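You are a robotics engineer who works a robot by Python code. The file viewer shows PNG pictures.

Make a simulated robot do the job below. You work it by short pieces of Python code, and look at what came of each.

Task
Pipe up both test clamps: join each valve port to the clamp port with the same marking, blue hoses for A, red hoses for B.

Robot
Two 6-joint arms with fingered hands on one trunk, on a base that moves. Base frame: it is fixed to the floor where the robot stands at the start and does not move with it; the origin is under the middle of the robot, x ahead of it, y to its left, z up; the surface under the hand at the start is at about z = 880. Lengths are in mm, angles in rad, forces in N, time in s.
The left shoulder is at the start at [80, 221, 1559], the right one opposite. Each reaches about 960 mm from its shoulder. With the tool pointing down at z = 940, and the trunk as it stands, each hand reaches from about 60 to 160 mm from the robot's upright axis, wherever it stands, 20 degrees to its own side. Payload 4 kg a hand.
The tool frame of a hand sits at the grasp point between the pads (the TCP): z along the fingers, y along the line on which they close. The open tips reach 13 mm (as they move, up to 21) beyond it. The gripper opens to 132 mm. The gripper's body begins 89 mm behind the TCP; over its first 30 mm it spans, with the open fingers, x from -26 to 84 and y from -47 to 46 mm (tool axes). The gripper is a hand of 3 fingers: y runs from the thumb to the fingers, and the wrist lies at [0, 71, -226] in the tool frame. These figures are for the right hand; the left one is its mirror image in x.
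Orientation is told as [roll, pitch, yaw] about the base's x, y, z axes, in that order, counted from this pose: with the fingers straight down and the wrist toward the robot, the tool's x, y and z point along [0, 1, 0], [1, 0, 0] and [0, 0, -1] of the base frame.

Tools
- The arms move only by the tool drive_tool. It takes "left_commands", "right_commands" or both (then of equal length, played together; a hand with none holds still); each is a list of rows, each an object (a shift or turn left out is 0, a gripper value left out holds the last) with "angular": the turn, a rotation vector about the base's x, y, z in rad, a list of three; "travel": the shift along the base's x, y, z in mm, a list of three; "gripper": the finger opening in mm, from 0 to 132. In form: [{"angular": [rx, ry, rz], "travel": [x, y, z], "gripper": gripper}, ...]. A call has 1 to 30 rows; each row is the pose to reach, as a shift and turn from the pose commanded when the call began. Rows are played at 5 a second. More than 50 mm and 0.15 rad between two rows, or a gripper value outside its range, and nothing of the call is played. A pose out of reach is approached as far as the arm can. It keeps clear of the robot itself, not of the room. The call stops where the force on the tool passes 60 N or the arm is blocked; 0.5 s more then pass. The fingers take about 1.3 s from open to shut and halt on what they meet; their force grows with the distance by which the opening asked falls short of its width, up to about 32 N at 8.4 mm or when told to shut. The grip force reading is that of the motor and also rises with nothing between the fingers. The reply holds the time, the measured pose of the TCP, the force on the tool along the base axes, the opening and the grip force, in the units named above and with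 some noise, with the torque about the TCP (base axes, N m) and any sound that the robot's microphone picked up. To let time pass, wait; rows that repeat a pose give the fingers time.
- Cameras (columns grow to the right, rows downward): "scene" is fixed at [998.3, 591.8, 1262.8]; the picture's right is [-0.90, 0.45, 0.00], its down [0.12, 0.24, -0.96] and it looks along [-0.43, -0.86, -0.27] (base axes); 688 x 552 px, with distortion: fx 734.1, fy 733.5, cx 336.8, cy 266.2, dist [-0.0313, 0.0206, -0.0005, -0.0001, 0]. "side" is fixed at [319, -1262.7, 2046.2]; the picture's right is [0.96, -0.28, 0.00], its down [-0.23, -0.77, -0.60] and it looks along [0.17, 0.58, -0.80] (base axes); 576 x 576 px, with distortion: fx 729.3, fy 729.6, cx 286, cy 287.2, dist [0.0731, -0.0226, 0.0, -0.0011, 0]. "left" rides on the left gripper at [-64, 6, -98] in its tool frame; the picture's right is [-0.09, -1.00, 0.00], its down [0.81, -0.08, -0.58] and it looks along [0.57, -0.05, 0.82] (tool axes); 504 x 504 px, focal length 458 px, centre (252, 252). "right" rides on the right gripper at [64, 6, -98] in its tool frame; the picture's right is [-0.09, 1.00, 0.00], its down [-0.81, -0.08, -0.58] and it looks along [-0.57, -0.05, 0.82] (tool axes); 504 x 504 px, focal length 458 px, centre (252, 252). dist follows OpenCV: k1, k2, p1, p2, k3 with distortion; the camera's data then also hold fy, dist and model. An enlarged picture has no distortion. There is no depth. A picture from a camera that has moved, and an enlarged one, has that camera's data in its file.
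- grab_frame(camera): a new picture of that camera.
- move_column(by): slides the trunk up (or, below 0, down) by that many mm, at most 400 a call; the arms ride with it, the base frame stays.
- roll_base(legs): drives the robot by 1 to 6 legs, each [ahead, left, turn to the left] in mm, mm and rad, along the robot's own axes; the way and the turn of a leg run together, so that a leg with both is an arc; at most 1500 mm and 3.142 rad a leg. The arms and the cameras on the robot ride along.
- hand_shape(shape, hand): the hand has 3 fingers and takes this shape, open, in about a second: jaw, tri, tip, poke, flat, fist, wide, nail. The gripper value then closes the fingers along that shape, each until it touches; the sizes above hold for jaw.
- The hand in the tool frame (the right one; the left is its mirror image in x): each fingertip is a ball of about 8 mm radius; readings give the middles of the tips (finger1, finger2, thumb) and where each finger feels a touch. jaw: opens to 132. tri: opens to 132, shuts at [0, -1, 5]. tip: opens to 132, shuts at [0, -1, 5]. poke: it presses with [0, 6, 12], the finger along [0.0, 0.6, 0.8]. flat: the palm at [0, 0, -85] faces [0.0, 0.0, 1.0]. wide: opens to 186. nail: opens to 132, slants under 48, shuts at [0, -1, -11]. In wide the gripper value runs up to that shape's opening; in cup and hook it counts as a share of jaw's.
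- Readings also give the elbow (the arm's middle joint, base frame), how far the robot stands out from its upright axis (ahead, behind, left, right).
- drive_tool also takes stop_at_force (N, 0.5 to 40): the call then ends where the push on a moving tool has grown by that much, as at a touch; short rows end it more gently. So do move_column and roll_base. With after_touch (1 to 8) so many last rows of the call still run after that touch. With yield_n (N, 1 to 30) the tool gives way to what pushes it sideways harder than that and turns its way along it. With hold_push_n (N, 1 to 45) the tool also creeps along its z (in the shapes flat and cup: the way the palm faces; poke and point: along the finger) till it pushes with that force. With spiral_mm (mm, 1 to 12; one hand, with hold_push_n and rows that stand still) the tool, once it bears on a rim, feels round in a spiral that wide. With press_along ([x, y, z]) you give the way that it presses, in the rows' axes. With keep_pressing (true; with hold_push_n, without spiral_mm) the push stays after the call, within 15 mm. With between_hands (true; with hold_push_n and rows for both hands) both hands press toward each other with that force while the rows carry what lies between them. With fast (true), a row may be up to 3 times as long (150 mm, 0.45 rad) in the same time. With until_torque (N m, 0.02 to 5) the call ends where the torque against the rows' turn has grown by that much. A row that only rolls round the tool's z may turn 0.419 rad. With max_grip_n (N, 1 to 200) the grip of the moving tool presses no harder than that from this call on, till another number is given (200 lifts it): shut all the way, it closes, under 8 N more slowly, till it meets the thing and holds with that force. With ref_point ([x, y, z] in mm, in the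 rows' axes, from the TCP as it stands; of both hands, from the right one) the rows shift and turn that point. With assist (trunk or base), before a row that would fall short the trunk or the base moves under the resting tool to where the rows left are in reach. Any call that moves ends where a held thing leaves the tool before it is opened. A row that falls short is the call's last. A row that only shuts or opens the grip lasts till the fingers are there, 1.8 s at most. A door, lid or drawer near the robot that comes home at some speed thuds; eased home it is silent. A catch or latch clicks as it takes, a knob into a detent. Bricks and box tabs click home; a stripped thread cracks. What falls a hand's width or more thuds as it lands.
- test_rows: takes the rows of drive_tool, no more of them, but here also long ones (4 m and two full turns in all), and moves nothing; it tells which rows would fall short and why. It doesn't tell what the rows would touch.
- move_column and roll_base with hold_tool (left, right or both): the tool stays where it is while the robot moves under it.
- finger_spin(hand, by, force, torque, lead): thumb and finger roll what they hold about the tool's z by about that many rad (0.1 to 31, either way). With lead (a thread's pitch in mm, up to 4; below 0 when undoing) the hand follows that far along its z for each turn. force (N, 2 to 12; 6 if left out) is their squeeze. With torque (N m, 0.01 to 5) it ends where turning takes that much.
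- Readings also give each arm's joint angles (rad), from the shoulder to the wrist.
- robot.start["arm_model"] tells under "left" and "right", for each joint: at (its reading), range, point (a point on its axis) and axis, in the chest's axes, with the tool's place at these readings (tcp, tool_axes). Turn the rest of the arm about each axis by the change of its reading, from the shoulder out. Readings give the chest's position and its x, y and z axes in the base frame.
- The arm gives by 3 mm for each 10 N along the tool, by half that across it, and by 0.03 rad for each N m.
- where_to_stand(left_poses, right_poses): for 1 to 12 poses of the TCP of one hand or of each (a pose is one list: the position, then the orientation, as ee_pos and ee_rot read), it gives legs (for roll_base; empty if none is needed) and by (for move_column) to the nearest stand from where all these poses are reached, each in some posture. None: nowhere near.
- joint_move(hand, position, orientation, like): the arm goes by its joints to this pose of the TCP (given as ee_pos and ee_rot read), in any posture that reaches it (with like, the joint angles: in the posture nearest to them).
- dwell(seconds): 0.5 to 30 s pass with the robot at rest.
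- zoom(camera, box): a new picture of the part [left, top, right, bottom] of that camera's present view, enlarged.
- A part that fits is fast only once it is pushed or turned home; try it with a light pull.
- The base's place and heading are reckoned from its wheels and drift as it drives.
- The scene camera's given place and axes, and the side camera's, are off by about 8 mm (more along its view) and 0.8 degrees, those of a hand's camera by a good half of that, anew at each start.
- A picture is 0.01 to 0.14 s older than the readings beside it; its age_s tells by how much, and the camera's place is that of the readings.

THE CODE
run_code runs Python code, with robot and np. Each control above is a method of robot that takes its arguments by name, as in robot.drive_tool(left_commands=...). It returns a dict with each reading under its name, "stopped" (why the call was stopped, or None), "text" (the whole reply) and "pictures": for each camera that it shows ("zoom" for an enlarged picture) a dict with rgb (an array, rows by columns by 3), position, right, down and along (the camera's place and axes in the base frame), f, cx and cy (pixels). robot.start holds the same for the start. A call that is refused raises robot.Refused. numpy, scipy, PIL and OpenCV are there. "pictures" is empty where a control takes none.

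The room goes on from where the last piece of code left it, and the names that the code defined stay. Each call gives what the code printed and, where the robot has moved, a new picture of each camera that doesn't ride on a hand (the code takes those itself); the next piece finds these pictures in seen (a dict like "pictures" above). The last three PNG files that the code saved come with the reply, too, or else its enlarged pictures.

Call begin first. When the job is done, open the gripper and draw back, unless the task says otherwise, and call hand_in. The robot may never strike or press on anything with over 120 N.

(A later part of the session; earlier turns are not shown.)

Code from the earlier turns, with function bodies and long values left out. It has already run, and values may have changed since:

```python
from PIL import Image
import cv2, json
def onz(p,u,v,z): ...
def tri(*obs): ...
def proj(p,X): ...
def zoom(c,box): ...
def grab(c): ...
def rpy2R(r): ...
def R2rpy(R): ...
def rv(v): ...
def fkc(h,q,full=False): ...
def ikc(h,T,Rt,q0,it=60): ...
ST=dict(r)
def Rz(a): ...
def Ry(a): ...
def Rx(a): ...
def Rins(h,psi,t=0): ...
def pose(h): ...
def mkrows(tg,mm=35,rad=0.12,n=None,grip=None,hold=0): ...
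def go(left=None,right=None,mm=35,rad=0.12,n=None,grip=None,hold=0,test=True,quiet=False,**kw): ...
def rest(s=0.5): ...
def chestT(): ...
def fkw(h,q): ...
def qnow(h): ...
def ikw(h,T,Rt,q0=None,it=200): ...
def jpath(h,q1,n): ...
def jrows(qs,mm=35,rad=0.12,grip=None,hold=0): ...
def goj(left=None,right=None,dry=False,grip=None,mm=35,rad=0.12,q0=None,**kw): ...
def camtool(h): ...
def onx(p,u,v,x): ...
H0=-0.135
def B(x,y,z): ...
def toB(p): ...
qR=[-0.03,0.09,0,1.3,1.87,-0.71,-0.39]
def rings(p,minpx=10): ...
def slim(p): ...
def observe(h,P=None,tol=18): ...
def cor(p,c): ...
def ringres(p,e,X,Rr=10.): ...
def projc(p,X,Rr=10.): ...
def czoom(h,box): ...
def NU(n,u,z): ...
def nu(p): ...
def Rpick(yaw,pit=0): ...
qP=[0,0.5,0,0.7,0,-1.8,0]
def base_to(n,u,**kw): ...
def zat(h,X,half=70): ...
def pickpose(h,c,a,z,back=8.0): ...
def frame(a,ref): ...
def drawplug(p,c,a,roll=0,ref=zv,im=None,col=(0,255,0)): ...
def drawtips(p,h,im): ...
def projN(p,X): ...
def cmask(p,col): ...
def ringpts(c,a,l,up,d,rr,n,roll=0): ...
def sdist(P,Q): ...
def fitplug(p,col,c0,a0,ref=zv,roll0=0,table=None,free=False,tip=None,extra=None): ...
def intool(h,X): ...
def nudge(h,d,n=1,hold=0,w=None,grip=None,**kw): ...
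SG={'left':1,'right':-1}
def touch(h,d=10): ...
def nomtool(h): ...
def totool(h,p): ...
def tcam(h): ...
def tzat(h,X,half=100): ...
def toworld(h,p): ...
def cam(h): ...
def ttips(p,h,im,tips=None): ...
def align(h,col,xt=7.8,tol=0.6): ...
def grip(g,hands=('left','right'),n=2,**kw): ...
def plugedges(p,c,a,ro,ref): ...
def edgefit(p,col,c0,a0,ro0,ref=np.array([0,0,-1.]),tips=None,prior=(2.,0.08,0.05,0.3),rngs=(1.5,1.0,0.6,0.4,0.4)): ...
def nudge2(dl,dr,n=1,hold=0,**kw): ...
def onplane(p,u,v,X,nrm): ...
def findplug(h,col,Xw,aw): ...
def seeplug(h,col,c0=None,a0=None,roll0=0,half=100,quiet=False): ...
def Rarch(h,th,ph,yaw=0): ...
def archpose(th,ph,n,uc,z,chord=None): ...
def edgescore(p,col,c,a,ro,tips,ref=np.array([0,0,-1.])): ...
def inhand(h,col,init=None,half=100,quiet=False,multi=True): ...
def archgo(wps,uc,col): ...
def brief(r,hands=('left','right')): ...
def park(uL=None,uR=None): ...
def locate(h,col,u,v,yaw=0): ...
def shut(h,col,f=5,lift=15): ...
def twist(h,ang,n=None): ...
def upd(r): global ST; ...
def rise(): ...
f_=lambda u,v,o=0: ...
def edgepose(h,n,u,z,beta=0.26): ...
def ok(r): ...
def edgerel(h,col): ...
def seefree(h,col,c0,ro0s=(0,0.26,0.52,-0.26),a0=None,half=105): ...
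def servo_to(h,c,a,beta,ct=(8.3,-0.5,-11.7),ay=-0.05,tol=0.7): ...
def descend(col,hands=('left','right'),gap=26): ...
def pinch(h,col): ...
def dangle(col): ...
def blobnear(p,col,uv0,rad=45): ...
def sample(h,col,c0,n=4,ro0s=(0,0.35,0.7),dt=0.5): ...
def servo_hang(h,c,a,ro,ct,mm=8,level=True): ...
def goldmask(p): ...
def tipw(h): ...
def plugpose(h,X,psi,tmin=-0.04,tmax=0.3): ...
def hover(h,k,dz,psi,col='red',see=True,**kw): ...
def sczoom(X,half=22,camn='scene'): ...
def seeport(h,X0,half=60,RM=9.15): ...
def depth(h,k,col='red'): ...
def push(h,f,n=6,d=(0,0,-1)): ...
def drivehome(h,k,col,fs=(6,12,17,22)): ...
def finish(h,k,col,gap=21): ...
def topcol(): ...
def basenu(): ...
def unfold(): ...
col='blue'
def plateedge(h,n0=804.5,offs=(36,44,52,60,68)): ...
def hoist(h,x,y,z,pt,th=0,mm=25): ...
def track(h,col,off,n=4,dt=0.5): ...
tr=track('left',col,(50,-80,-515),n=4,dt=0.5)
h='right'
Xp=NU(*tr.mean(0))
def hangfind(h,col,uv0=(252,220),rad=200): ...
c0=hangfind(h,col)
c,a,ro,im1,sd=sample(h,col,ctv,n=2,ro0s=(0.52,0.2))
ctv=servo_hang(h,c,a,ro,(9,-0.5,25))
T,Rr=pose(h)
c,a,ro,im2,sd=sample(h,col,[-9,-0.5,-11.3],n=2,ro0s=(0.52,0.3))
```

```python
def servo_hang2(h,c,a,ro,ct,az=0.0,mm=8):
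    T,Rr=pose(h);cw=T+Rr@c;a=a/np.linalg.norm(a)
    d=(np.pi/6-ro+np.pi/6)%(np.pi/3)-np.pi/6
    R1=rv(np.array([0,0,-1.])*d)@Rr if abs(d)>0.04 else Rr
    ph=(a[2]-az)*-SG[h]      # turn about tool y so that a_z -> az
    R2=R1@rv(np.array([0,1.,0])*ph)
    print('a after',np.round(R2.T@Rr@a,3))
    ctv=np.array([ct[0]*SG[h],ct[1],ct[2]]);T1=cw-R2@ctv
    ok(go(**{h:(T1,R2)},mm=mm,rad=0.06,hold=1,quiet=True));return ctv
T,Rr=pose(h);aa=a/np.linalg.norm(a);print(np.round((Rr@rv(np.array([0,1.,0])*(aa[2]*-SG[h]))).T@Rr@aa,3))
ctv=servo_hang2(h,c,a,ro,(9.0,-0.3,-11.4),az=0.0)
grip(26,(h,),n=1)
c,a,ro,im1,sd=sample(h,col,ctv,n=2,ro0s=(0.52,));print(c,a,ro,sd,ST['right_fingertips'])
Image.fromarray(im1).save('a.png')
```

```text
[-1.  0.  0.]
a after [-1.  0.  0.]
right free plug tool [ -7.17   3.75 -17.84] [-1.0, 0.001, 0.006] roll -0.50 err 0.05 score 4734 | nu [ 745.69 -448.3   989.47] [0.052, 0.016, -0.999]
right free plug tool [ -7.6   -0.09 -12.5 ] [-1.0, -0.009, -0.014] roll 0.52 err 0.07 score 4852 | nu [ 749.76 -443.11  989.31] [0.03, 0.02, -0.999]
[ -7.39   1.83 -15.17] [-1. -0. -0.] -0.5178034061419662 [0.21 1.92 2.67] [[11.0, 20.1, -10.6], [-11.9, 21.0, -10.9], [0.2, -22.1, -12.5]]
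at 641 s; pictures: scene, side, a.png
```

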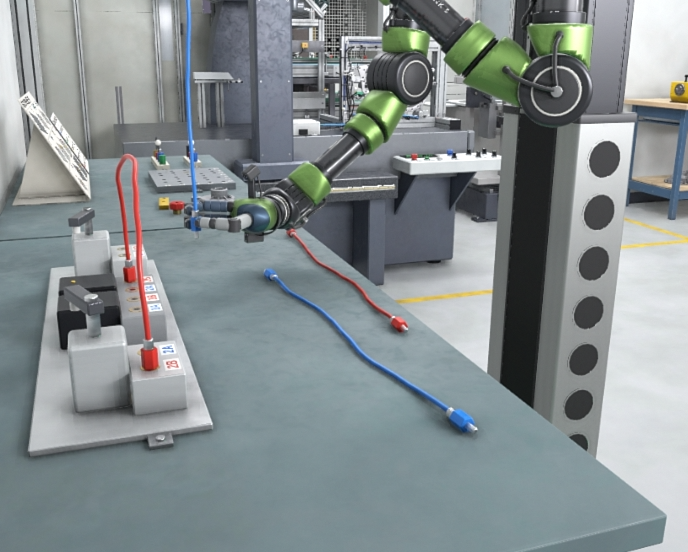

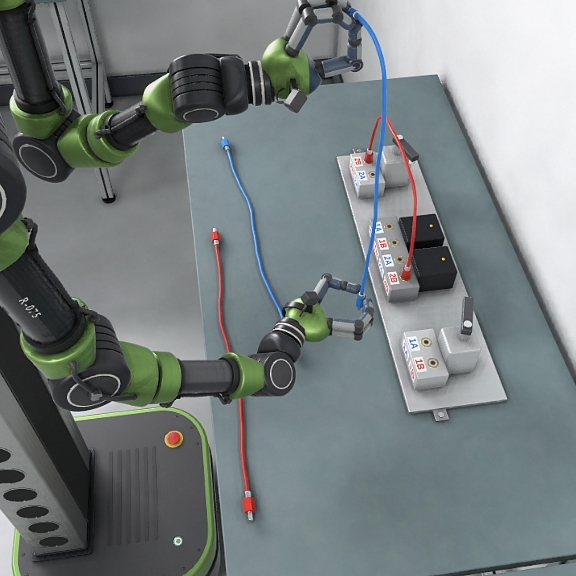

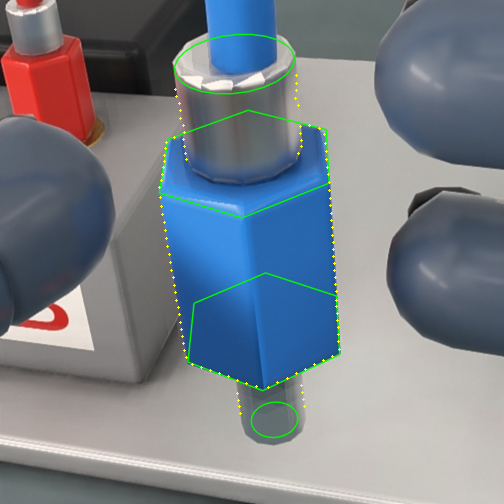

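```python
im2=inhand('left',col,multi=False);print(ST['left_fingertips'])
c,a,ro,im1,sd=sample(h,col,ctv,n=3,ro0s=(0.52,));print(c,a,ro,sd,ST['right_fingertips'])
Image.fromarray(np.hstack([im1,im2])).save('a.png')
```

```text
left held [ 11.35   0.62 -13.39] [0.852, -0.175, -0.494] roll -0.73 err 0.06 score 3469 tip [ 32.91  -3.8  -25.87] gap 7.3
[[-12.7, 5.6, -14.3], [12.4, 14.4, -10.5], [0.3, -11.0, -13.2]]
right free plug tool [ -7.42   1.78 -13.49] [-1.0, -0.008, 0.003] roll -0.50 err 0.06 score 4581 | nu [ 749.33 -445.19  989.43] [0.046, 0.024, -0.999]
right free plug tool [ -7.42   1.78 -13.51] [-1.0, -0.008, 0.002] roll -0.50 err 0.06 score 4647 | nu [ 749.31 -445.19  989.53] [0.046, 0.024, -0.999]
right free plug tool [ -7.43   1.78 -13.52] [-1.0, -0.008, 0.005] roll -0.50 err 0.06 score 4598 | nu [ 749.3  -445.2   989.53] [0.049, 0.025, -0.999]
[ -7.42   1.78 -13.5 ] [-1.   -0.01  0.  ] -0.5040967431117926 [0.   0.   0.01] [[11.0, 20.1, -10.6], [-11.9, 21.0, -10.9], [0.2, -22.1, -12.5]]
at 642 s; pictures: scene, side, a.png
```

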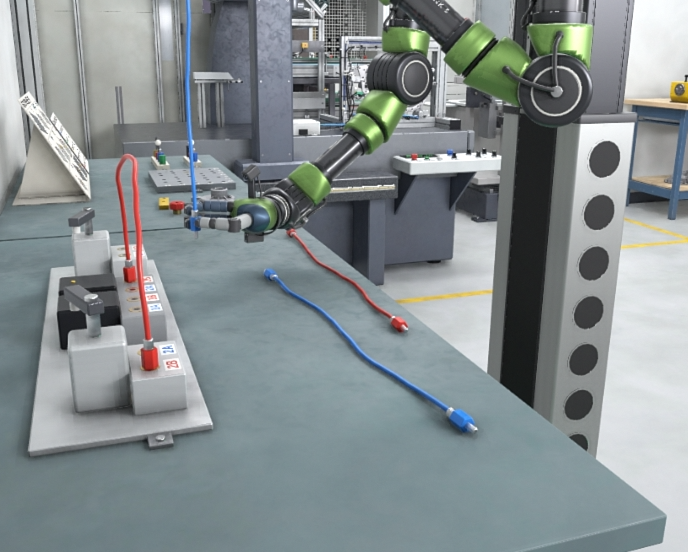

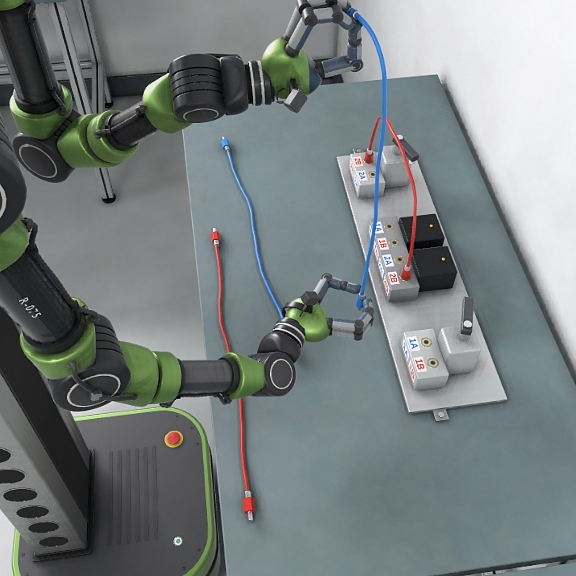

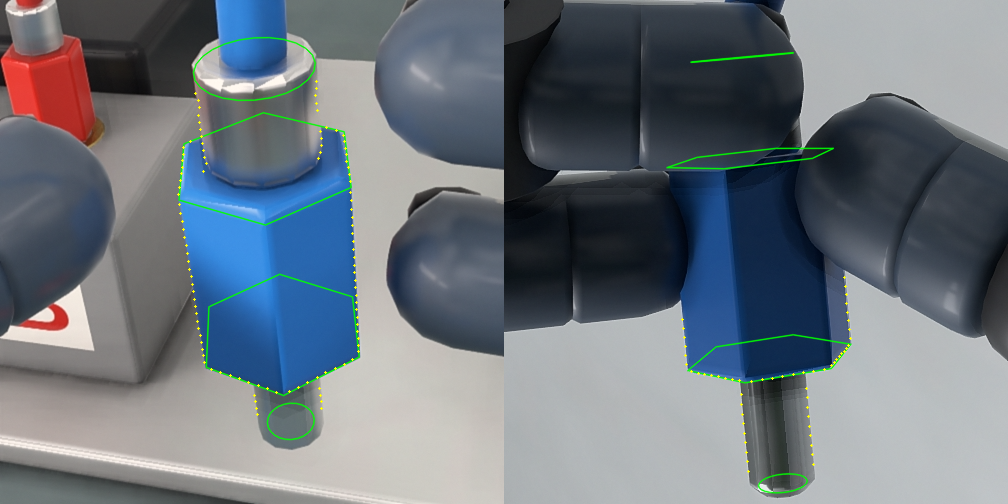

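```python
T,Rr=pose(h);d=Rr@(c-np.array([-9.0,-0.3,-11.5]));nudge(h,d,n=2,hold=0)
c,a,ro,im1=seefree(h,col,[-9,-0.3,-11.5],ro0s=(0.52,),a0=np.array([-1.,0,0]))
if abs(c[2]+11.5)<1.3 and abs(c[0]+9)<1.2:
    r=grip(0,(h,),n=4,max_grip_n=5);print(r['right_fingertips'],r['right_finger_gap'],r['right_grip_force'])
    im2=inhand(h,col,(c,a,0.52))
    Image.fromarray(np.hstack([im1,im2])).save('a.png')
```

```text
right free plug tool [ -8.69  -0.5  -12.64] [-1.0, -0.007, -0.016] roll 0.52 err 0.06 score 4820 | nu [ 748.93 -445.47  990.11] [0.028, 0.016, -0.999]
[[11.6, 13.3, -10.3], [-12.5, 13.9, -10.6], [0.1, -14.2, -12.1]] 11.2 4.9
right held [-13.24   0.03 -12.98] [-0.999, -0.052, -0.014] roll 0.60 err 0.06 score 4236 tip [-38.5   -1.28 -13.34] gap 11.2
at 645 s; pictures: scene, side, a.png
```

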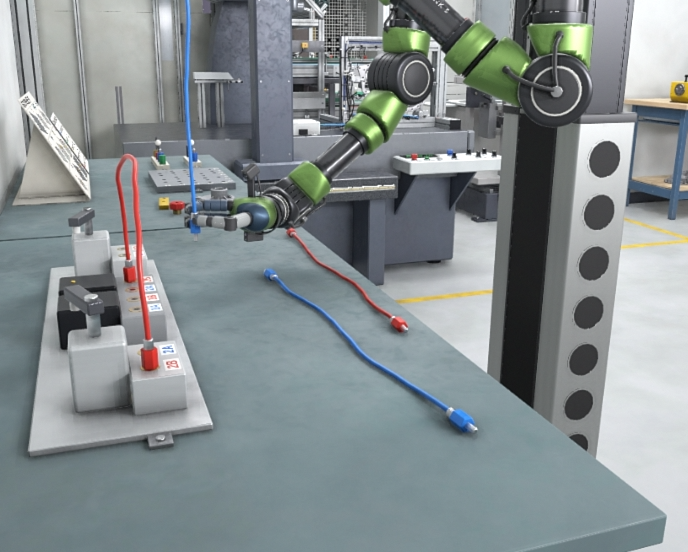

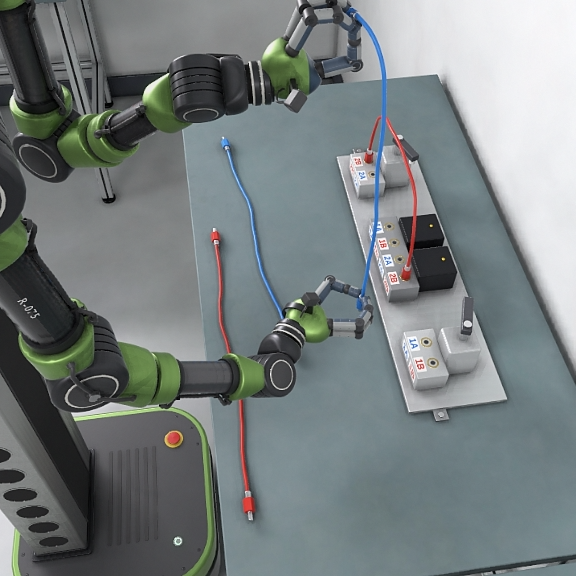

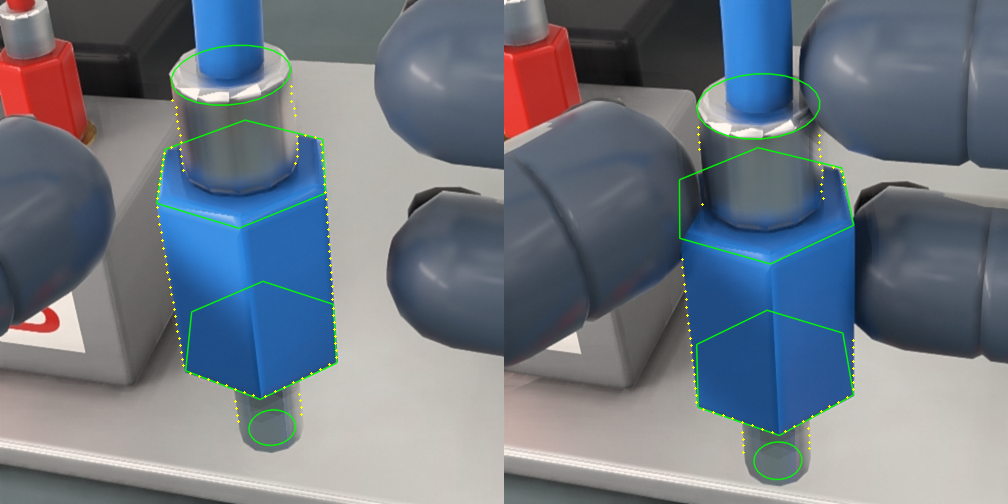

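```python
grip(24,(h,),n=3)
im2=inhand('left',col,multi=False);print(ST['left_fingertips'])
c,a,ro,im1,sd=sample(h,col,[-10,0,-12],n=3,ro0s=(0.52,));print(c,a,ro,sd,ST['right_fingertips'])
Image.fromarray(np.hstack([im1,im2])).save('a.png')
```

```text
left held [ 11.47   0.83 -13.29] [0.86, -0.135, -0.492] roll -0.82 err 0.06 score 3226 tip [ 33.23  -2.58 -25.73] gap 6.7
[[-12.0, 4.7, -13.7], [12.3, 14.5, -9.9], [-0.9, -11.0, -12.7]]
right free plug tool [-12.32  -4.1  -11.68] [-1.0, -0.011, 0.011] roll 0.43 err 0.07 score 4948 | nu [ 749.23 -441.85  986.54] [0.053, 0.029, -0.998]
right free plug tool [-13.54  -4.7  -10.45] [-1.0, -0.019, -0.011] roll -0.49 err 0.13 score 4435 | nu [ 750.29 -440.91  985.38] [0.03, 0.03, -0.999]
right free plug tool [-12.39  -4.1  -11.56] [-1.0, -0.009, 0.002] roll 0.43 err 0.07 score 4967 | nu [ 749.34 -441.81  986.48] [0.045, 0.025, -0.999]
[-12.75  -4.3  -11.23] [-1.   -0.01  0.  ] 0.4705034624283466 [0.56 0.28 0.55] [[12.2, 19.8, -10.3], [-12.4, 20.2, -10.6], [-0.3, -20.6, -12.3]]
at 648 s; pictures: scene, side, a.png
```

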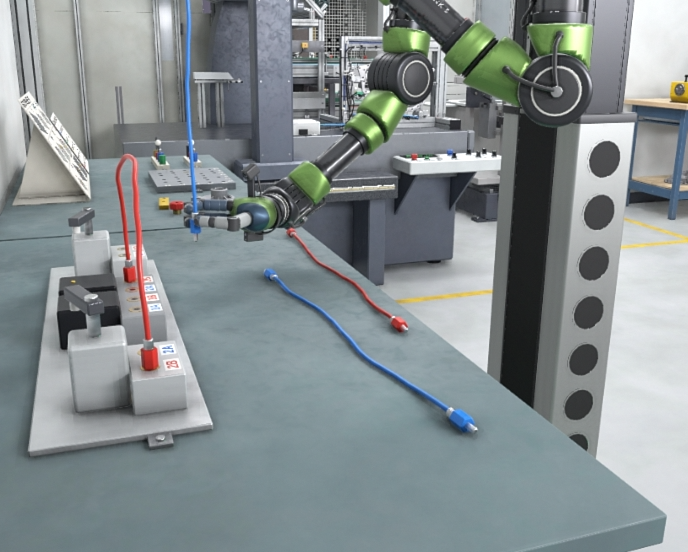

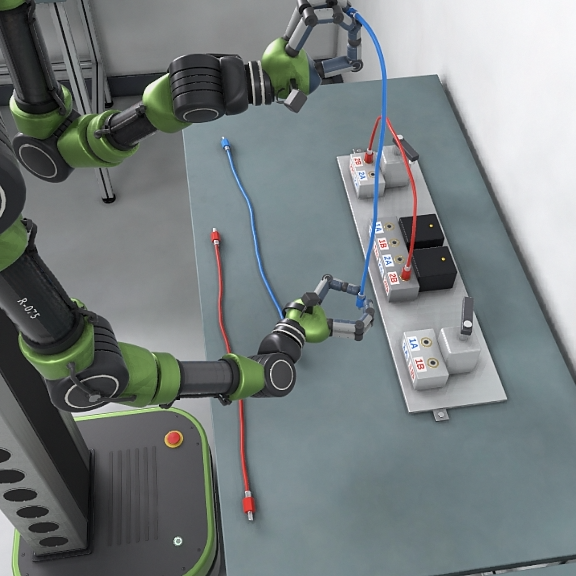

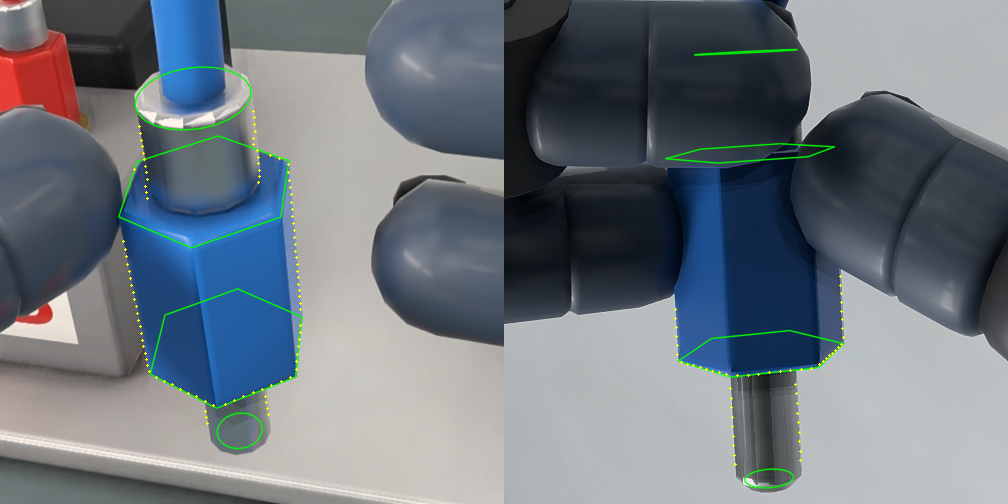

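```python
c=np.array([-12.35,-4.1,-11.6])
T,Rr=pose(h);d=Rr@(c-np.array([-8.5,-0.3,-11.4]));nudge(h,d,n=2,hold=1,w=np.array([0,0,-1.])*0.06)
c,a,ro,im1=seefree(h,col,[-8.5,-0.3,-11.5],ro0s=(0.5,),a0=np.array([-1.,0,0]))
if abs(c[2]+11.4)<1.3 and abs(c[0]+8.5)<1.3:
    r=grip(0,(h,),n=4,max_grip_n=5);print(r['right_fingertips'],r['right_finger_gap'],r['right_grip_force'])
    im2=inhand(h,col,(c,a,0.52))
    Image.fromarray(np.hstack([im1,im2])).save('a.png')
```

```text
right free plug tool [-4.33  3.94 -3.3 ] [-0.996, -0.035, 0.079] roll 0.45 err 0.12 score 4655 | nu [ 757.46 -443.58  990.81] [0.114, 0.063, -0.991]
at 649 s; pictures: scene, side, 1148_zoom.png
```

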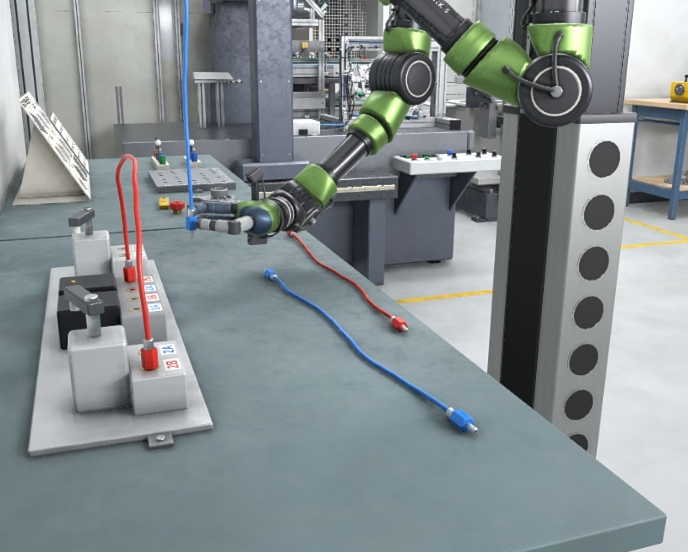

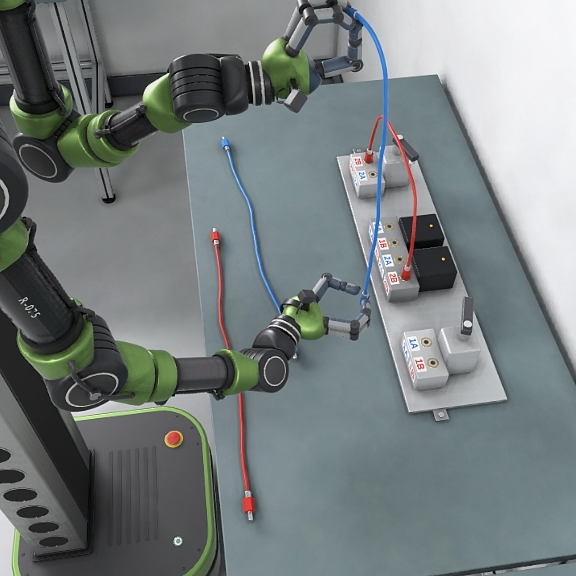

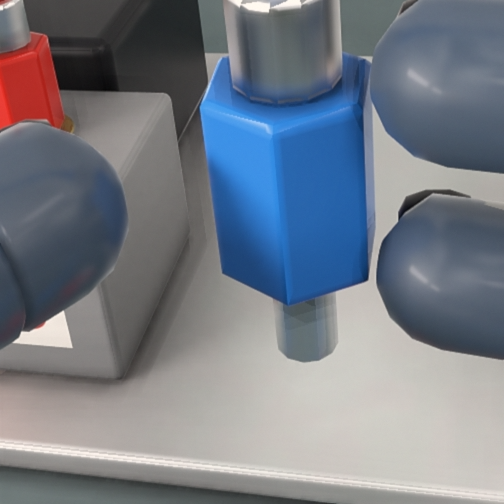

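```python
im2=inhand('left',col,multi=False);print(ST['left_fingertips'],ST['left_grip_force'])
c,a,ro,im1,sd=sample(h,col,[-6,2,-6],n=3,ro0s=(0.5,));print(c,a,ro,sd,ST['right_fingertips'],ST['left_fingertips'],ST['left_grip_force'])
Image.fromarray(np.hstack([im1,im2])).save('a.png')
```

```text
left held [ 11.64   0.07 -12.89] [0.852, -0.185, -0.49] roll -0.72 err 0.05 score 3498 tip [ 33.2   -4.62 -25.28] gap 6.2
[[-11.3, 5.6, -14.0], [12.0, 14.1, -10.7], [0.4, -12.2, -12.5]] 12.3
right free plug tool [-4.04  3.63 -3.64] [-0.997, -0.035, 0.068] roll 0.46 err 0.14 score 4873 | nu [ 756.74 -443.39  991.09] [0.103, 0.062, -0.993]
right free plug tool [-3.71  3.91 -8.57] [-1.0, -0.017, 0.012] roll 0.35 err 0.09 score 5116 | nu [ 751.99 -444.77  991.19] [0.053, 0.032, -0.998]
right free plug tool [-6.27  7.07  2.12] [-0.871, -0.043, 0.489] roll -0.43 err 0.09 score 2931 | nu [ 763.23 -445.45  989.12] [0.506, 0.161, -0.847]
[-4.67  4.87 -3.36] [-0.96 -0.03  0.19] 0.47226470903235845 [1.14 1.56 4.37] [[12.2, 19.8, -10.3], [-12.4, 20.2, -10.6], [-0.3, -20.6, -12.3]] [[-11.3, 5.6, -14.0], [11.9, 13.8, -10.1], [0.5, -10.5, -13.2]] 11.8
at 652 s; pictures: scene, side, a.png
```

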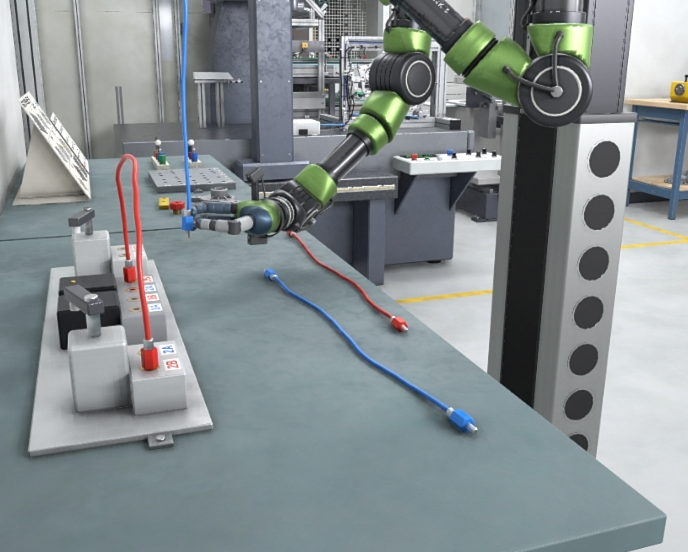

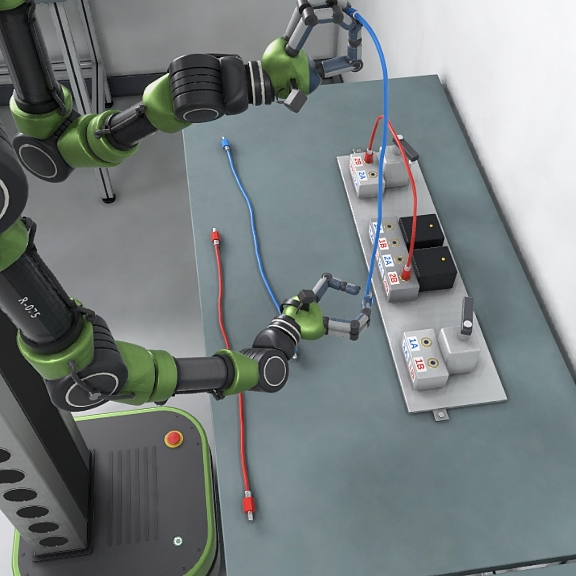

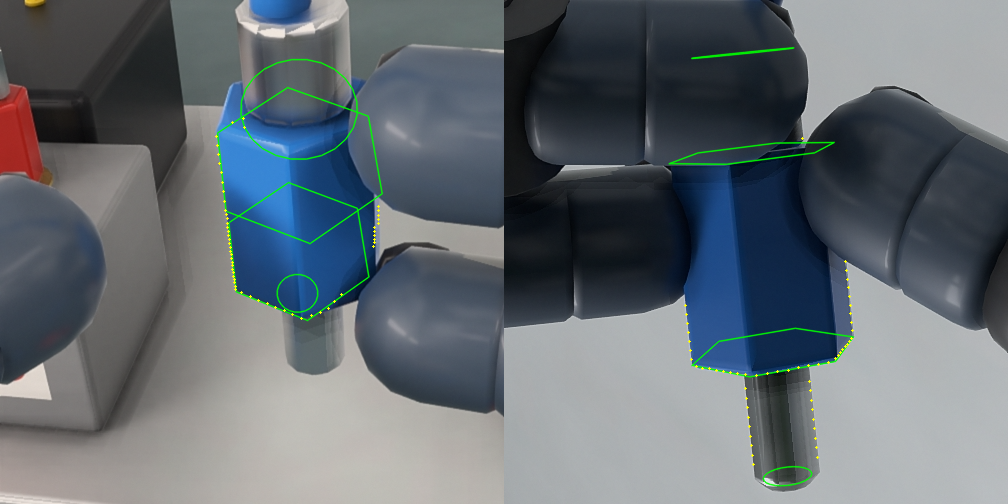

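```python
def burst(h,col,c0,n=6,dt=0.0,ro0=0.5,half=130):
    ps=[]
    for i in range(n):
        if dt: rest(dt)
        ps.append(tzat(h,np.array(c0,float),half))
    out=[];tips=ST[h+'_fingertips']
    for p in ps:
        c,a,ro,im,e=fitplug(p,col,np.array(c0,float),np.array([SG[h],0,0.]),ref=np.array([0,0,-1.]),free=True,roll0=ro0)
        c,a,ro,im,e=edgefit(p,col,c,a,ro,tips=tips,prior=(4,0.1,0.05,0.3),rngs=(1.2,0.6,0.4));out.append(np.r_[c,a,ro,e]);print(np.round(out[-1],2))
    return np.array(out),im
T,Rr=pose(h);nudge(h,Rr@np.array([4.2,4,4.]),n=2,grip=34);rest(2.0)
o,im1=burst(h,col,[-8.5,0,-10],n=6,dt=0.5,ro0=0.4);print(ST['clock'],ST['left_fingertips'])
Image.fromarray(im1).save('a.png')
```

```text
[ -9.96   3.74 -11.56  -1.    -0.01   0.04   0.46   0.12]
[ -9.87   3.76 -11.65  -1.    -0.01   0.05   0.47   0.12]
[ -9.87   3.76 -11.64  -1.    -0.01   0.04   0.46   0.12]
[ -9.9    3.75 -11.62  -1.    -0.01   0.04   0.47   0.12]
[ -9.94   3.75 -11.57  -1.    -0.01   0.04   0.46   0.12]
[-11.84   1.35  -9.74  -1.     0.01  -0.03   0.47   0.15]
659.9 [[-12.2, 5.9, -15.7], [11.9, 13.8, -10.1], [0.2, -11.6, -11.9]]
at 660 s; pictures: scene, side, a.png
```

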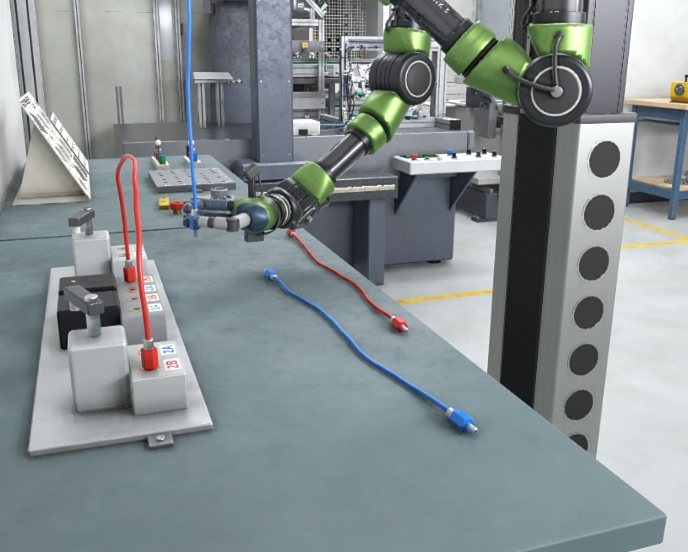

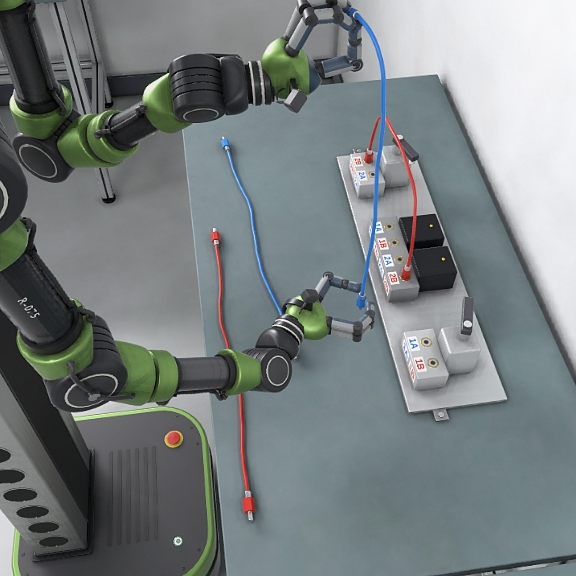

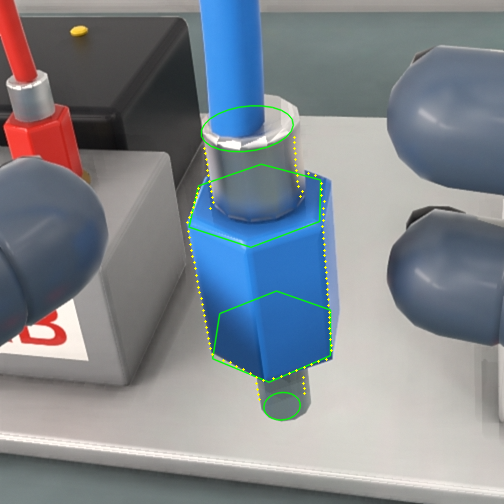

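```python
def catch(h,col,c0,ct=(8.7,-0.2,-11.4),tries=6,gap=24):
    ctv=np.array([ct[0]*SG[h],ct[1],ct[2]]);c0=np.array(c0,float)
    for i in range(tries):
        o,im=burst(h,col,c0,n=2,dt=0.0,ro0=0.5,half=120)
        c=o[-1,:3];a=o[-1,3:6];ro=o[-1,6];still=np.linalg.norm(o[0,:3]-c)<0.8;e=c-ctv
        if still and abs(e[0])<1.0 and abs(e[1])<2.5 and abs(e[2])<1.1 and ST[h+'_finger_gap']<gap+2:
            r=grip(0,(h,),n=4,max_grip_n=5);print(r[h+'_fingertips'],r[h+'_finger_gap'],r[h+'_grip_force'])
            return np.hstack([im,inhand(h,col,(c,a,0.52))])
        if still or i==0:
            T,Rr=pose(h);nudge(h,Rr@(o[:,:3].mean(0)-ctv),n=2,hold=1,grip=gap);c0=ctv
        else: rest(1.0)
    return im
im=catch(h,col,[-11,2,-10.5]);Image.fromarray(im).save('a.png')
```

```text
[-10.73   1.85 -12.22  -1.    -0.01  -0.04   0.45   0.15]
[-10.51   1.88 -12.43  -1.    -0.01  -0.03   0.45   0.15]
[ -6.17   3.58 -13.29  -1.    -0.01   0.03   0.34   0.08]
[ -6.21   2.8  -13.58  -1.     0.     0.04   0.34   0.06]
[ -5.92   2.61 -14.33  -1.    -0.     0.03   0.33   0.06]
[ -6.     2.61 -14.22  -1.    -0.     0.03   0.33   0.05]
[-11.36  -1.21  -8.99  -1.    -0.01  -0.03   0.51   0.15]
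[-12.    -1.29  -8.33  -1.    -0.    -0.04   0.49   0.15]
[-12.32  -1.69  -7.71  -1.     0.    -0.06   0.5    0.16]
[-12.27  -1.68  -7.76  -1.     0.    -0.07   0.5    0.15]
[ -5.1    0.54 -15.13  -1.    -0.     0.02   0.33   0.04]
[ -5.1    0.54 -15.13  -1.    -0.     0.02   0.33   0.04]
at 667 s; pictures: scene, side, a.png
```

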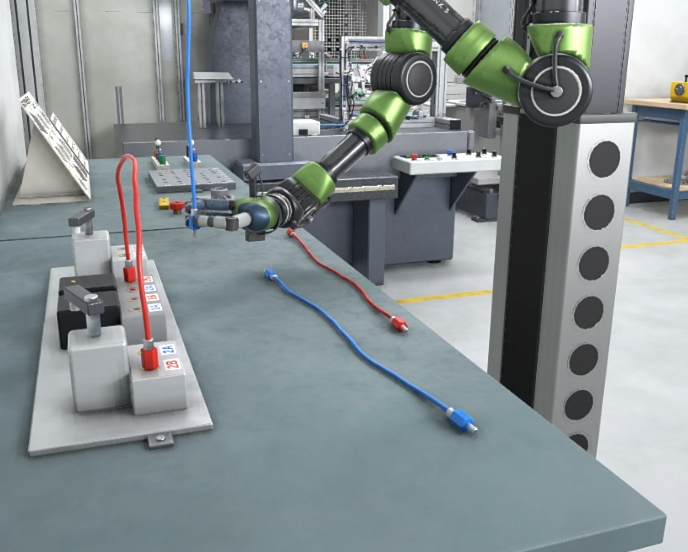

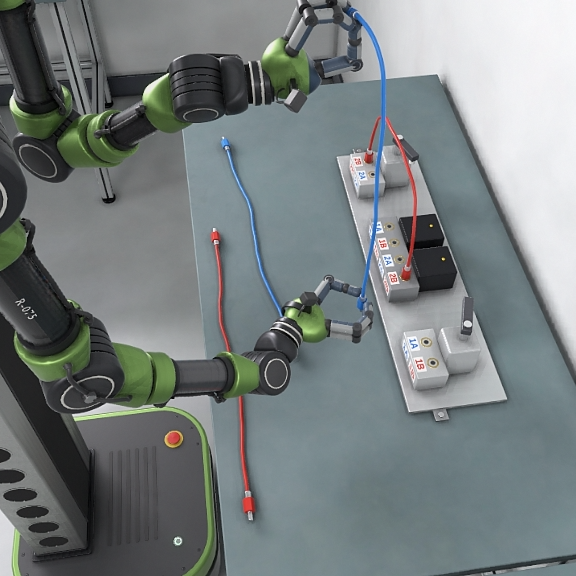

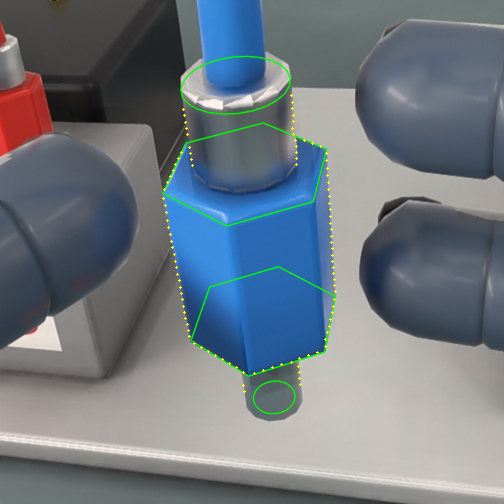

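```python
def catch(h,col,c0,ct=(8.7,-0.2,-11.4),tries=4,gap=24):
    ctv=np.array([ct[0]*SG[h],ct[1],ct[2]]);c0=np.array(c0,float)
    for i in range(tries):
        c,a,ro,im=seefree(h,col,c0,ro0s=(0.2,0.52,0.8),a0=np.array([SG[h],0,0.]));e=c-ctv
        d=(np.pi/6-ro+np.pi/6)%(np.pi/3)-np.pi/6
        if abs(e[0])<1.0 and abs(e[1])<2.5 and abs(e[2])<1.1 and abs(d)<0.07 and ST[h+'_finger_gap']<gap+2:
            r=grip(0,(h,),n=4,max_grip_n=5);print(r[h+'_fingertips'],r[h+'_finger_gap'],r[h+'_grip_force'])
            return np.hstack([im,inhand(h,col,(c,a,0.52))])
        T,Rr=pose(h);cw=T+Rr@c;R1=rv(np.array([0,0,-1.])*d)@Rr if abs(d)>0.05 else Rr
        if R1 is Rr: nudge(h,Rr@e,n=2,hold=1,grip=gap)
        else: go(**{h:(cw-R1@ctv,R1)},mm=6,rad=0.06,hold=1,quiet=True,grip=gap)
        c0=ctv
    return im
im=catch(h,col,[-8.5,0,-11.5]);Image.fromarray(im).save('a.png');print(ST['left_fingertips'])
```

```text
right free plug tool [-11.05  -1.58  -7.77] [-0.995, 0.002, -0.097] roll 0.50 err 0.14 score 4205 | nu [ 753.95 -446.92  988.81] [-0.05, -0.01, -0.999]
right free plug tool [ -6.81   1.73 -15.49] [-1.0, -0.002, 0.03] roll 0.33 err 0.06 score 4861 | nu [ 750.32 -449.05  990.58] [0.074, 0.021, -0.997]
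right free plug tool [ -8.88  -0.27 -11.17] [-1.0, -0.006, 0.022] roll 0.52 err 0.06 score 4937 | nu [ 751.06 -449.42  989.42] [0.068, 0.009, -0.998]
[[11.0, 14.2, -11.4], [-11.7, 14.3, -11.9], [0.6, -13.7, -11.9]] 10.8 4.5
right held [ -8.74   0.4  -11.24] [-0.997, -0.073, -0.003] roll 0.61 err 0.08 score 3941 tip [-33.97  -1.46 -11.33] gap 10.8
[[-12.2, 5.9, -15.7], [11.9, 13.8, -10.1], [0.2, -11.6, -11.9]]
at 670 s; pictures: scene, side, a.png
```

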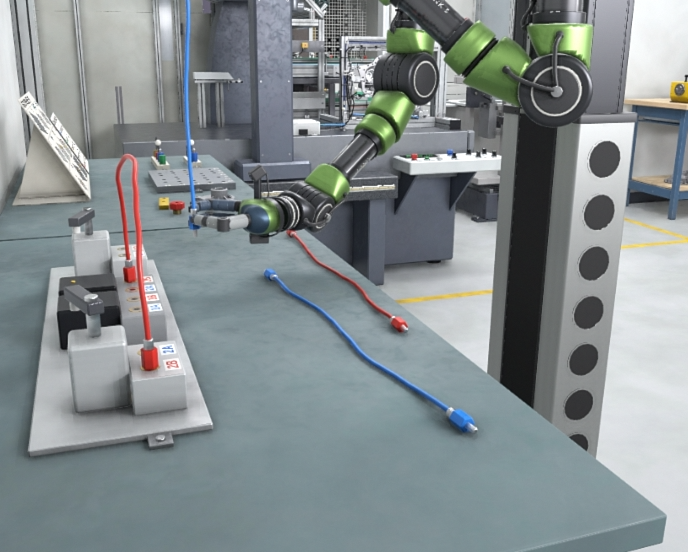

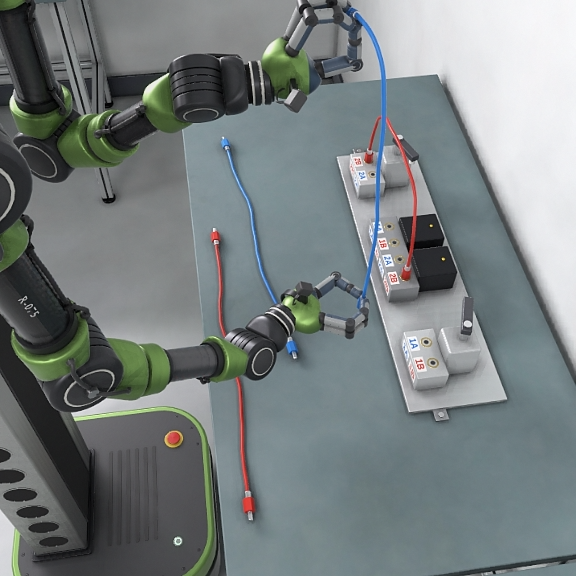

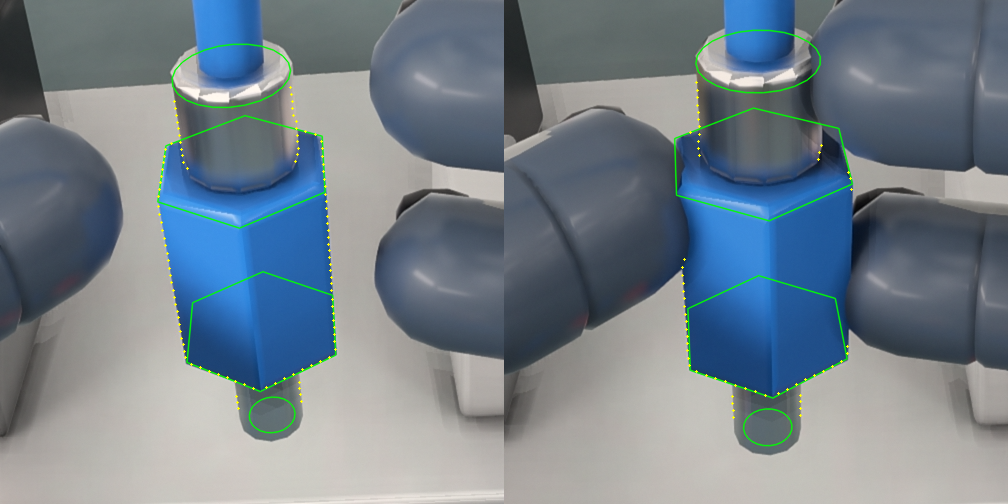

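```python
r=grip(0,('right',),n=3,max_grip_n=12);im1=inhand('right',col);print(r['right_fingertips'])
# take the load off the left grip a little: right hand up 15 mm
for x in (590,620,650,680):
  for z in (1460,1490,1520):
    for pt,th in ((1.6,0),(1.7,0),(1.8,0),(1.6,0.3),(1.7,0.3)):
        q,e,P=ikw('right',B(x,-80,z),Rarch('right',th,pt),qP)
        if e<1: print('R',x,z,pt,th,np.round(q,2).tolist())
for x in (590,620,650,680):
  for z in (950,980):
    for ps in (0,-0.35,-0.7):
        q,e,P=ikw('left',B(x,30,z),Rins('left',H0+ps),np.array(qR)*[-1,1,1,1,-1,1,-1])
        print('L',x,z,ps,round(e,1),np.round(q,2).tolist())
Image.fromarray(im1).save('a.png')
```

```text
right held [ -8.7    0.49 -11.42] [-0.998, -0.065, -0.017] roll 0.62 err 0.06 score 3671 tip [-33.94  -1.15 -11.84] gap 10.0
[[12.3, 12.5, -11.1], [-11.7, 14.3, -11.9], [0.1, -12.8, -12.5]]
R 590 1460 1.6 0 [-0.47, 0.26, 0.0, 2.44, -0.37, -1.84, 0.2]
R 590 1460 1.7 0 [-0.47, 0.19, 0.0, 2.44, -0.4, -1.68, 0.23]
R 590 1460 1.8 0 [-0.48, 0.12, 0.0, 2.43, -0.42, -1.51, 0.26]
R 590 1460 1.6 0.3 [-0.41, 0.24, 0.0, 2.46, -0.15, -1.78, 0.45]
R 590 1460 1.7 0.3 [-0.44, 0.18, 0.0, 2.45, -0.22, -1.61, 0.48]
R 590 1490 1.6 0 [-0.47, 0.35, 0.0, 2.45, -0.39, -1.94, 0.16]
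R 590 1490 1.7 0 [-0.47, 0.28, 0.0, 2.46, -0.4, -1.77, 0.19]
R 590 1490 1.8 0 [-0.48, 0.2, 0.0, 2.45, -0.42, -1.6, 0.22]
R 590 1490 1.6 0.3 [-0.41, 0.33, 0.0, 2.48, -0.15, -1.88, 0.44]
R 590 1490 1.7 0.3 [-0.44, 0.26, 0.0, 2.47, -0.22, -1.72, 0.45]
R 590 1520 1.7 0 [-0.47, 0.37, 0.0, 2.47, -0.41, -1.87, 0.14]
R 590 1520 1.8 0 [-0.48, 0.29, 0.0, 2.47, -0.43, -1.7, 0.17]
R 590 1520 1.6 0.3 [-0.41, 0.43, 0.0, 2.48, -0.16, -1.98, 0.42]
R 590 1520 1.7 0.3 [-0.44, 0.36, 0.0, 2.49, -0.22, -1.82, 0.43]
R 620 1460 1.6 0 [-0.43, 0.31, 0.0, 2.36, -0.34, -1.8, 0.2]
R 620 1460 1.7 0 [-0.43, 0.24, 0.0, 2.36, -0.36, -1.64, 0.22]
R 620 1460 1.8 0 [-0.44, 0.18, 0.0, 2.35, -0.39, -1.48, 0.25]
R 620 1460 1.6 0.3 [-0.38, 0.29, 0.0, 2.38, -0.12, -1.74, 0.44]
R 620 1460 1.7 0.3 [-0.4, 0.23, 0.0, 2.37, -0.18, -1.58, 0.46]
R 620 1490 1.6 0 [-0.43, 0.39, 0.0, 2.37, -0.35, -1.89, 0.16]
R 620 1490 1.7 0 [-0.43, 0.32, 0.0, 2.38, -0.37, -1.73, 0.18]
R 620 1490 1.8 0 [-0.44, 0.25, 0.0, 2.37, -0.39, -1.57, 0.21]
R 620 1490 1.6 0.3 [-0.38, 0.37, 0.0, 2.39, -0.12, -1.83, 0.43]
R 620 1490 1.7 0.3 [-0.4, 0.31, 0.0, 2.39, -0.18, -1.68, 0.44]
R 620 1520 1.6 0 [-0.43, 0.48, 0.0, 2.37, -0.36, -1.97, 0.13]
R 620 1520 1.7 0 [-0.43, 0.41, 0.0, 2.39, -0.37, -1.82, 0.15]
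R 620 1520 1.8 0 [-0.44, 0.34, 0.0, 2.39, -0.39, -1.66, 0.17]
R 620 1520 1.6 0.3 [-0.38, 0.46, 0.0, 2.4, -0.12, -1.93, 0.42]
R 620 1520 1.7 0.3 [-0.4, 0.39, 0.0, 2.4, -0.19, -1.77, 0.43]
R 650 1460 1.6 0 [-0.39, 0.36, 0.0, 2.27, -0.31, -1.76, 0.19]
R 650 1460 1.7 0 [-0.4, 0.3, 0.0, 2.27, -0.33, -1.6, 0.21]
R 650 1460 1.8 0 [-0.4, 0.24, 0.0, 2.26, -0.36, -1.44, 0.24]
R 650 1460 1.6 0.3 [-0.35, 0.34, 0.0, 2.29, -0.09, -1.7, 0.43]
R 650 1460 1.7 0.3 [-0.37, 0.28, 0.0, 2.28, -0.15, -1.55, 0.45]
R 650 1490 1.6 0 [-0.39, 0.43, 0.0, 2.28, -0.32, -1.84, 0.17]
R 650 1490 1.7 0 [-0.4, 0.37, 0.0, 2.29, -0.34, -1.69, 0.18]
R 650 1490 1.8 0 [-0.4, 0.31, 0.0, 2.28, -0.36, -1.53, 0.21]
R 650 1490 1.6 0.3 [-0.35, 0.42, 0.0, 2.3, -0.09, -1.79, 0.42]
R 650 1490 1.7 0.3 [-0.37, 0.36, 0.0, 2.3, -0.16, -1.64, 0.44]
R 650 1520 1.6 0 [-0.39, 0.51, 0.0, 2.28, -0.33, -1.92, 0.14]
R 650 1520 1.7 0 [-0.4, 0.45, 0.0, 2.3, -0.34, -1.77, 0.15]
R 650 1520 1.8 0 [-0.4, 0.38, 0.0, 2.3, -0.36, -1.61, 0.18]
R 650 1520 1.6 0.3 [-0.35, 0.5, 0.0, 2.31, -0.1, -1.87, 0.42]
R 650 1520 1.7 0.3 [-0.37, 0.43, 0.0, 2.31, -0.16, -1.72, 0.42]
R 680 1460 1.6 0 [-0.37, 0.41, 0.0, 2.18, -0.29, -1.71, 0.19]
R 680 1460 1.7 0 [-0.37, 0.35, 0.0, 2.18, -0.31, -1.56, 0.21]
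R 680 1460 1.8 0 [-0.37, 0.29, 0.0, 2.17, -0.34, -1.41, 0.23]
R 680 1460 1.6 0.3 [-0.32, 0.39, 0.0, 2.2, -0.07, -1.66, 0.42]
R 680 1460 1.7 0.3 [-0.34, 0.34, 0.0, 2.19, -0.13, -1.51, 0.44]
R 680 1490 1.6 0 [-0.37, 0.48, 0.0, 2.19, -0.29, -1.79, 0.17]
R 680 1490 1.7 0 [-0.37, 0.42, 0.0, 2.2, -0.31, -1.64, 0.18]
R 680 1490 1.8 0 [-0.37, 0.36, 0.0, 2.2, -0.33, -1.49, 0.2]
R 680 1490 1.6 0.3 [-0.32, 0.46, 0.0, 2.21, -0.07, -1.74, 0.42]
R 680 1490 1.7 0.3 [-0.34, 0.4, 0.0, 2.21, -0.13, -1.59, 0.43]
R 680 1520 1.6 0 [-0.37, 0.55, 0.0, 2.19, -0.3, -1.87, 0.14]
R 680 1520 1.7 0 [-0.37, 0.49, 0.0, 2.21, -0.31, -1.72, 0.16]
R 680 1520 1.8 0 [-0.37, 0.43, 0.0, 2.21, -0.33, -1.57, 0.18]
R 680 1520 1.6 0.3 [-0.32, 0.54, 0.0, 2.21, -0.07, -1.82, 0.41]
R 680 1520 1.7 0.3 [-0.34, 0.48, 0.0, 2.22, -0.13, -1.67, 0.42]
L 590 950 0 0.1 [-0.4, 0.13, 0.0, 0.66, 2.73, -0.82, -1.28]
L 590 950 -0.35 399.6 [-0.26, 0.34, 0.0, 0.03, -2.86, -1.45, -1.34]
L 590 950 -0.7 595.6 [-0.08, 0.21, 0.0, 0.03, -2.86, -1.65, -1.41]
L 590 980 0 0.0 [-0.4, 0.03, 0.0, 0.92, 2.66, -0.68, -1.19]
L 590 980 -0.35 431.3 [-0.24, 0.49, 0.0, 0.03, -2.86, -1.69, -1.32]
L 590 980 -0.7 589.4 [-0.08, 0.3, 0.0, 0.03, -2.86, -1.77, -1.41]
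L 620 950 0 0.0 [-0.37, 0.27, 0.0, 0.45, 2.71, -0.9, -1.29]
L 620 950 -0.35 415.2 [-0.25, 0.24, 0.0, 0.18, -2.86, -1.28, -1.23]
L 620 950 -0.7 606.1 [-0.07, 0.21, 0.0, 0.03, -2.86, -1.57, -1.37]
L 620 980 0 0.0 [-0.37, 0.12, 0.0, 0.81, 2.62, -0.71, -1.16]
L 620 980 -0.35 416.6 [-0.22, 0.45, 0.0, 0.03, -2.86, -1.53, -1.29]
L 620 980 -0.7 597.3 [-0.06, 0.29, 0.0, 0.03, -2.86, -1.69, -1.37]
L 650 950 0 22.2 [-0.34, 0.34, 0.0, 0.36, 2.69, -0.92, -1.29]
L 650 950 -0.35 431.4 [-0.22, 0.12, 0.0, 0.53, -2.86, -1.16, -1.22]
L 650 950 -0.7 618.8 [-0.04, 0.2, 0.0, 0.12, -2.86, -1.64, -1.17]
L 650 980 0 0.0 [-0.34, 0.22, 0.0, 0.65, 2.61, -0.76, -1.17]
L 650 980 -0.35 426.9 [-0.23, 0.22, 0.0, 0.31, -2.86, -1.21, -1.2]
L 650 980 -0.7 606.3 [-0.06, 0.28, 0.0, 0.03, -2.86, -1.61, -1.33]
L 680 950 0 28.0 [-0.31, 0.34, 0.0, 0.43, 2.65, -0.85, -1.24]
L 680 950 -0.35 433.0 [-0.2, 0.3, 0.0, 0.19, -2.86, -1.27, -1.1]
L 680 950 -0.7 624.7 [-0.04, 0.24, 0.0, 0.07, -2.86, -1.62, -1.14]
L 680 980 0 0.0 [-0.31, 0.39, 0.0, 0.38, 2.63, -0.87, -1.22]
L 680 980 -0.35 430.8 [-0.21, 0.35, 0.0, 0.11, -2.86, -1.27, -1.17]
L 680 980 -0.7 616.5 [-0.04, 0.32, 0.0, 0.03, -2.86, -1.66, -1.18]
at 671 s; pictures: scene, side, a.png
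```

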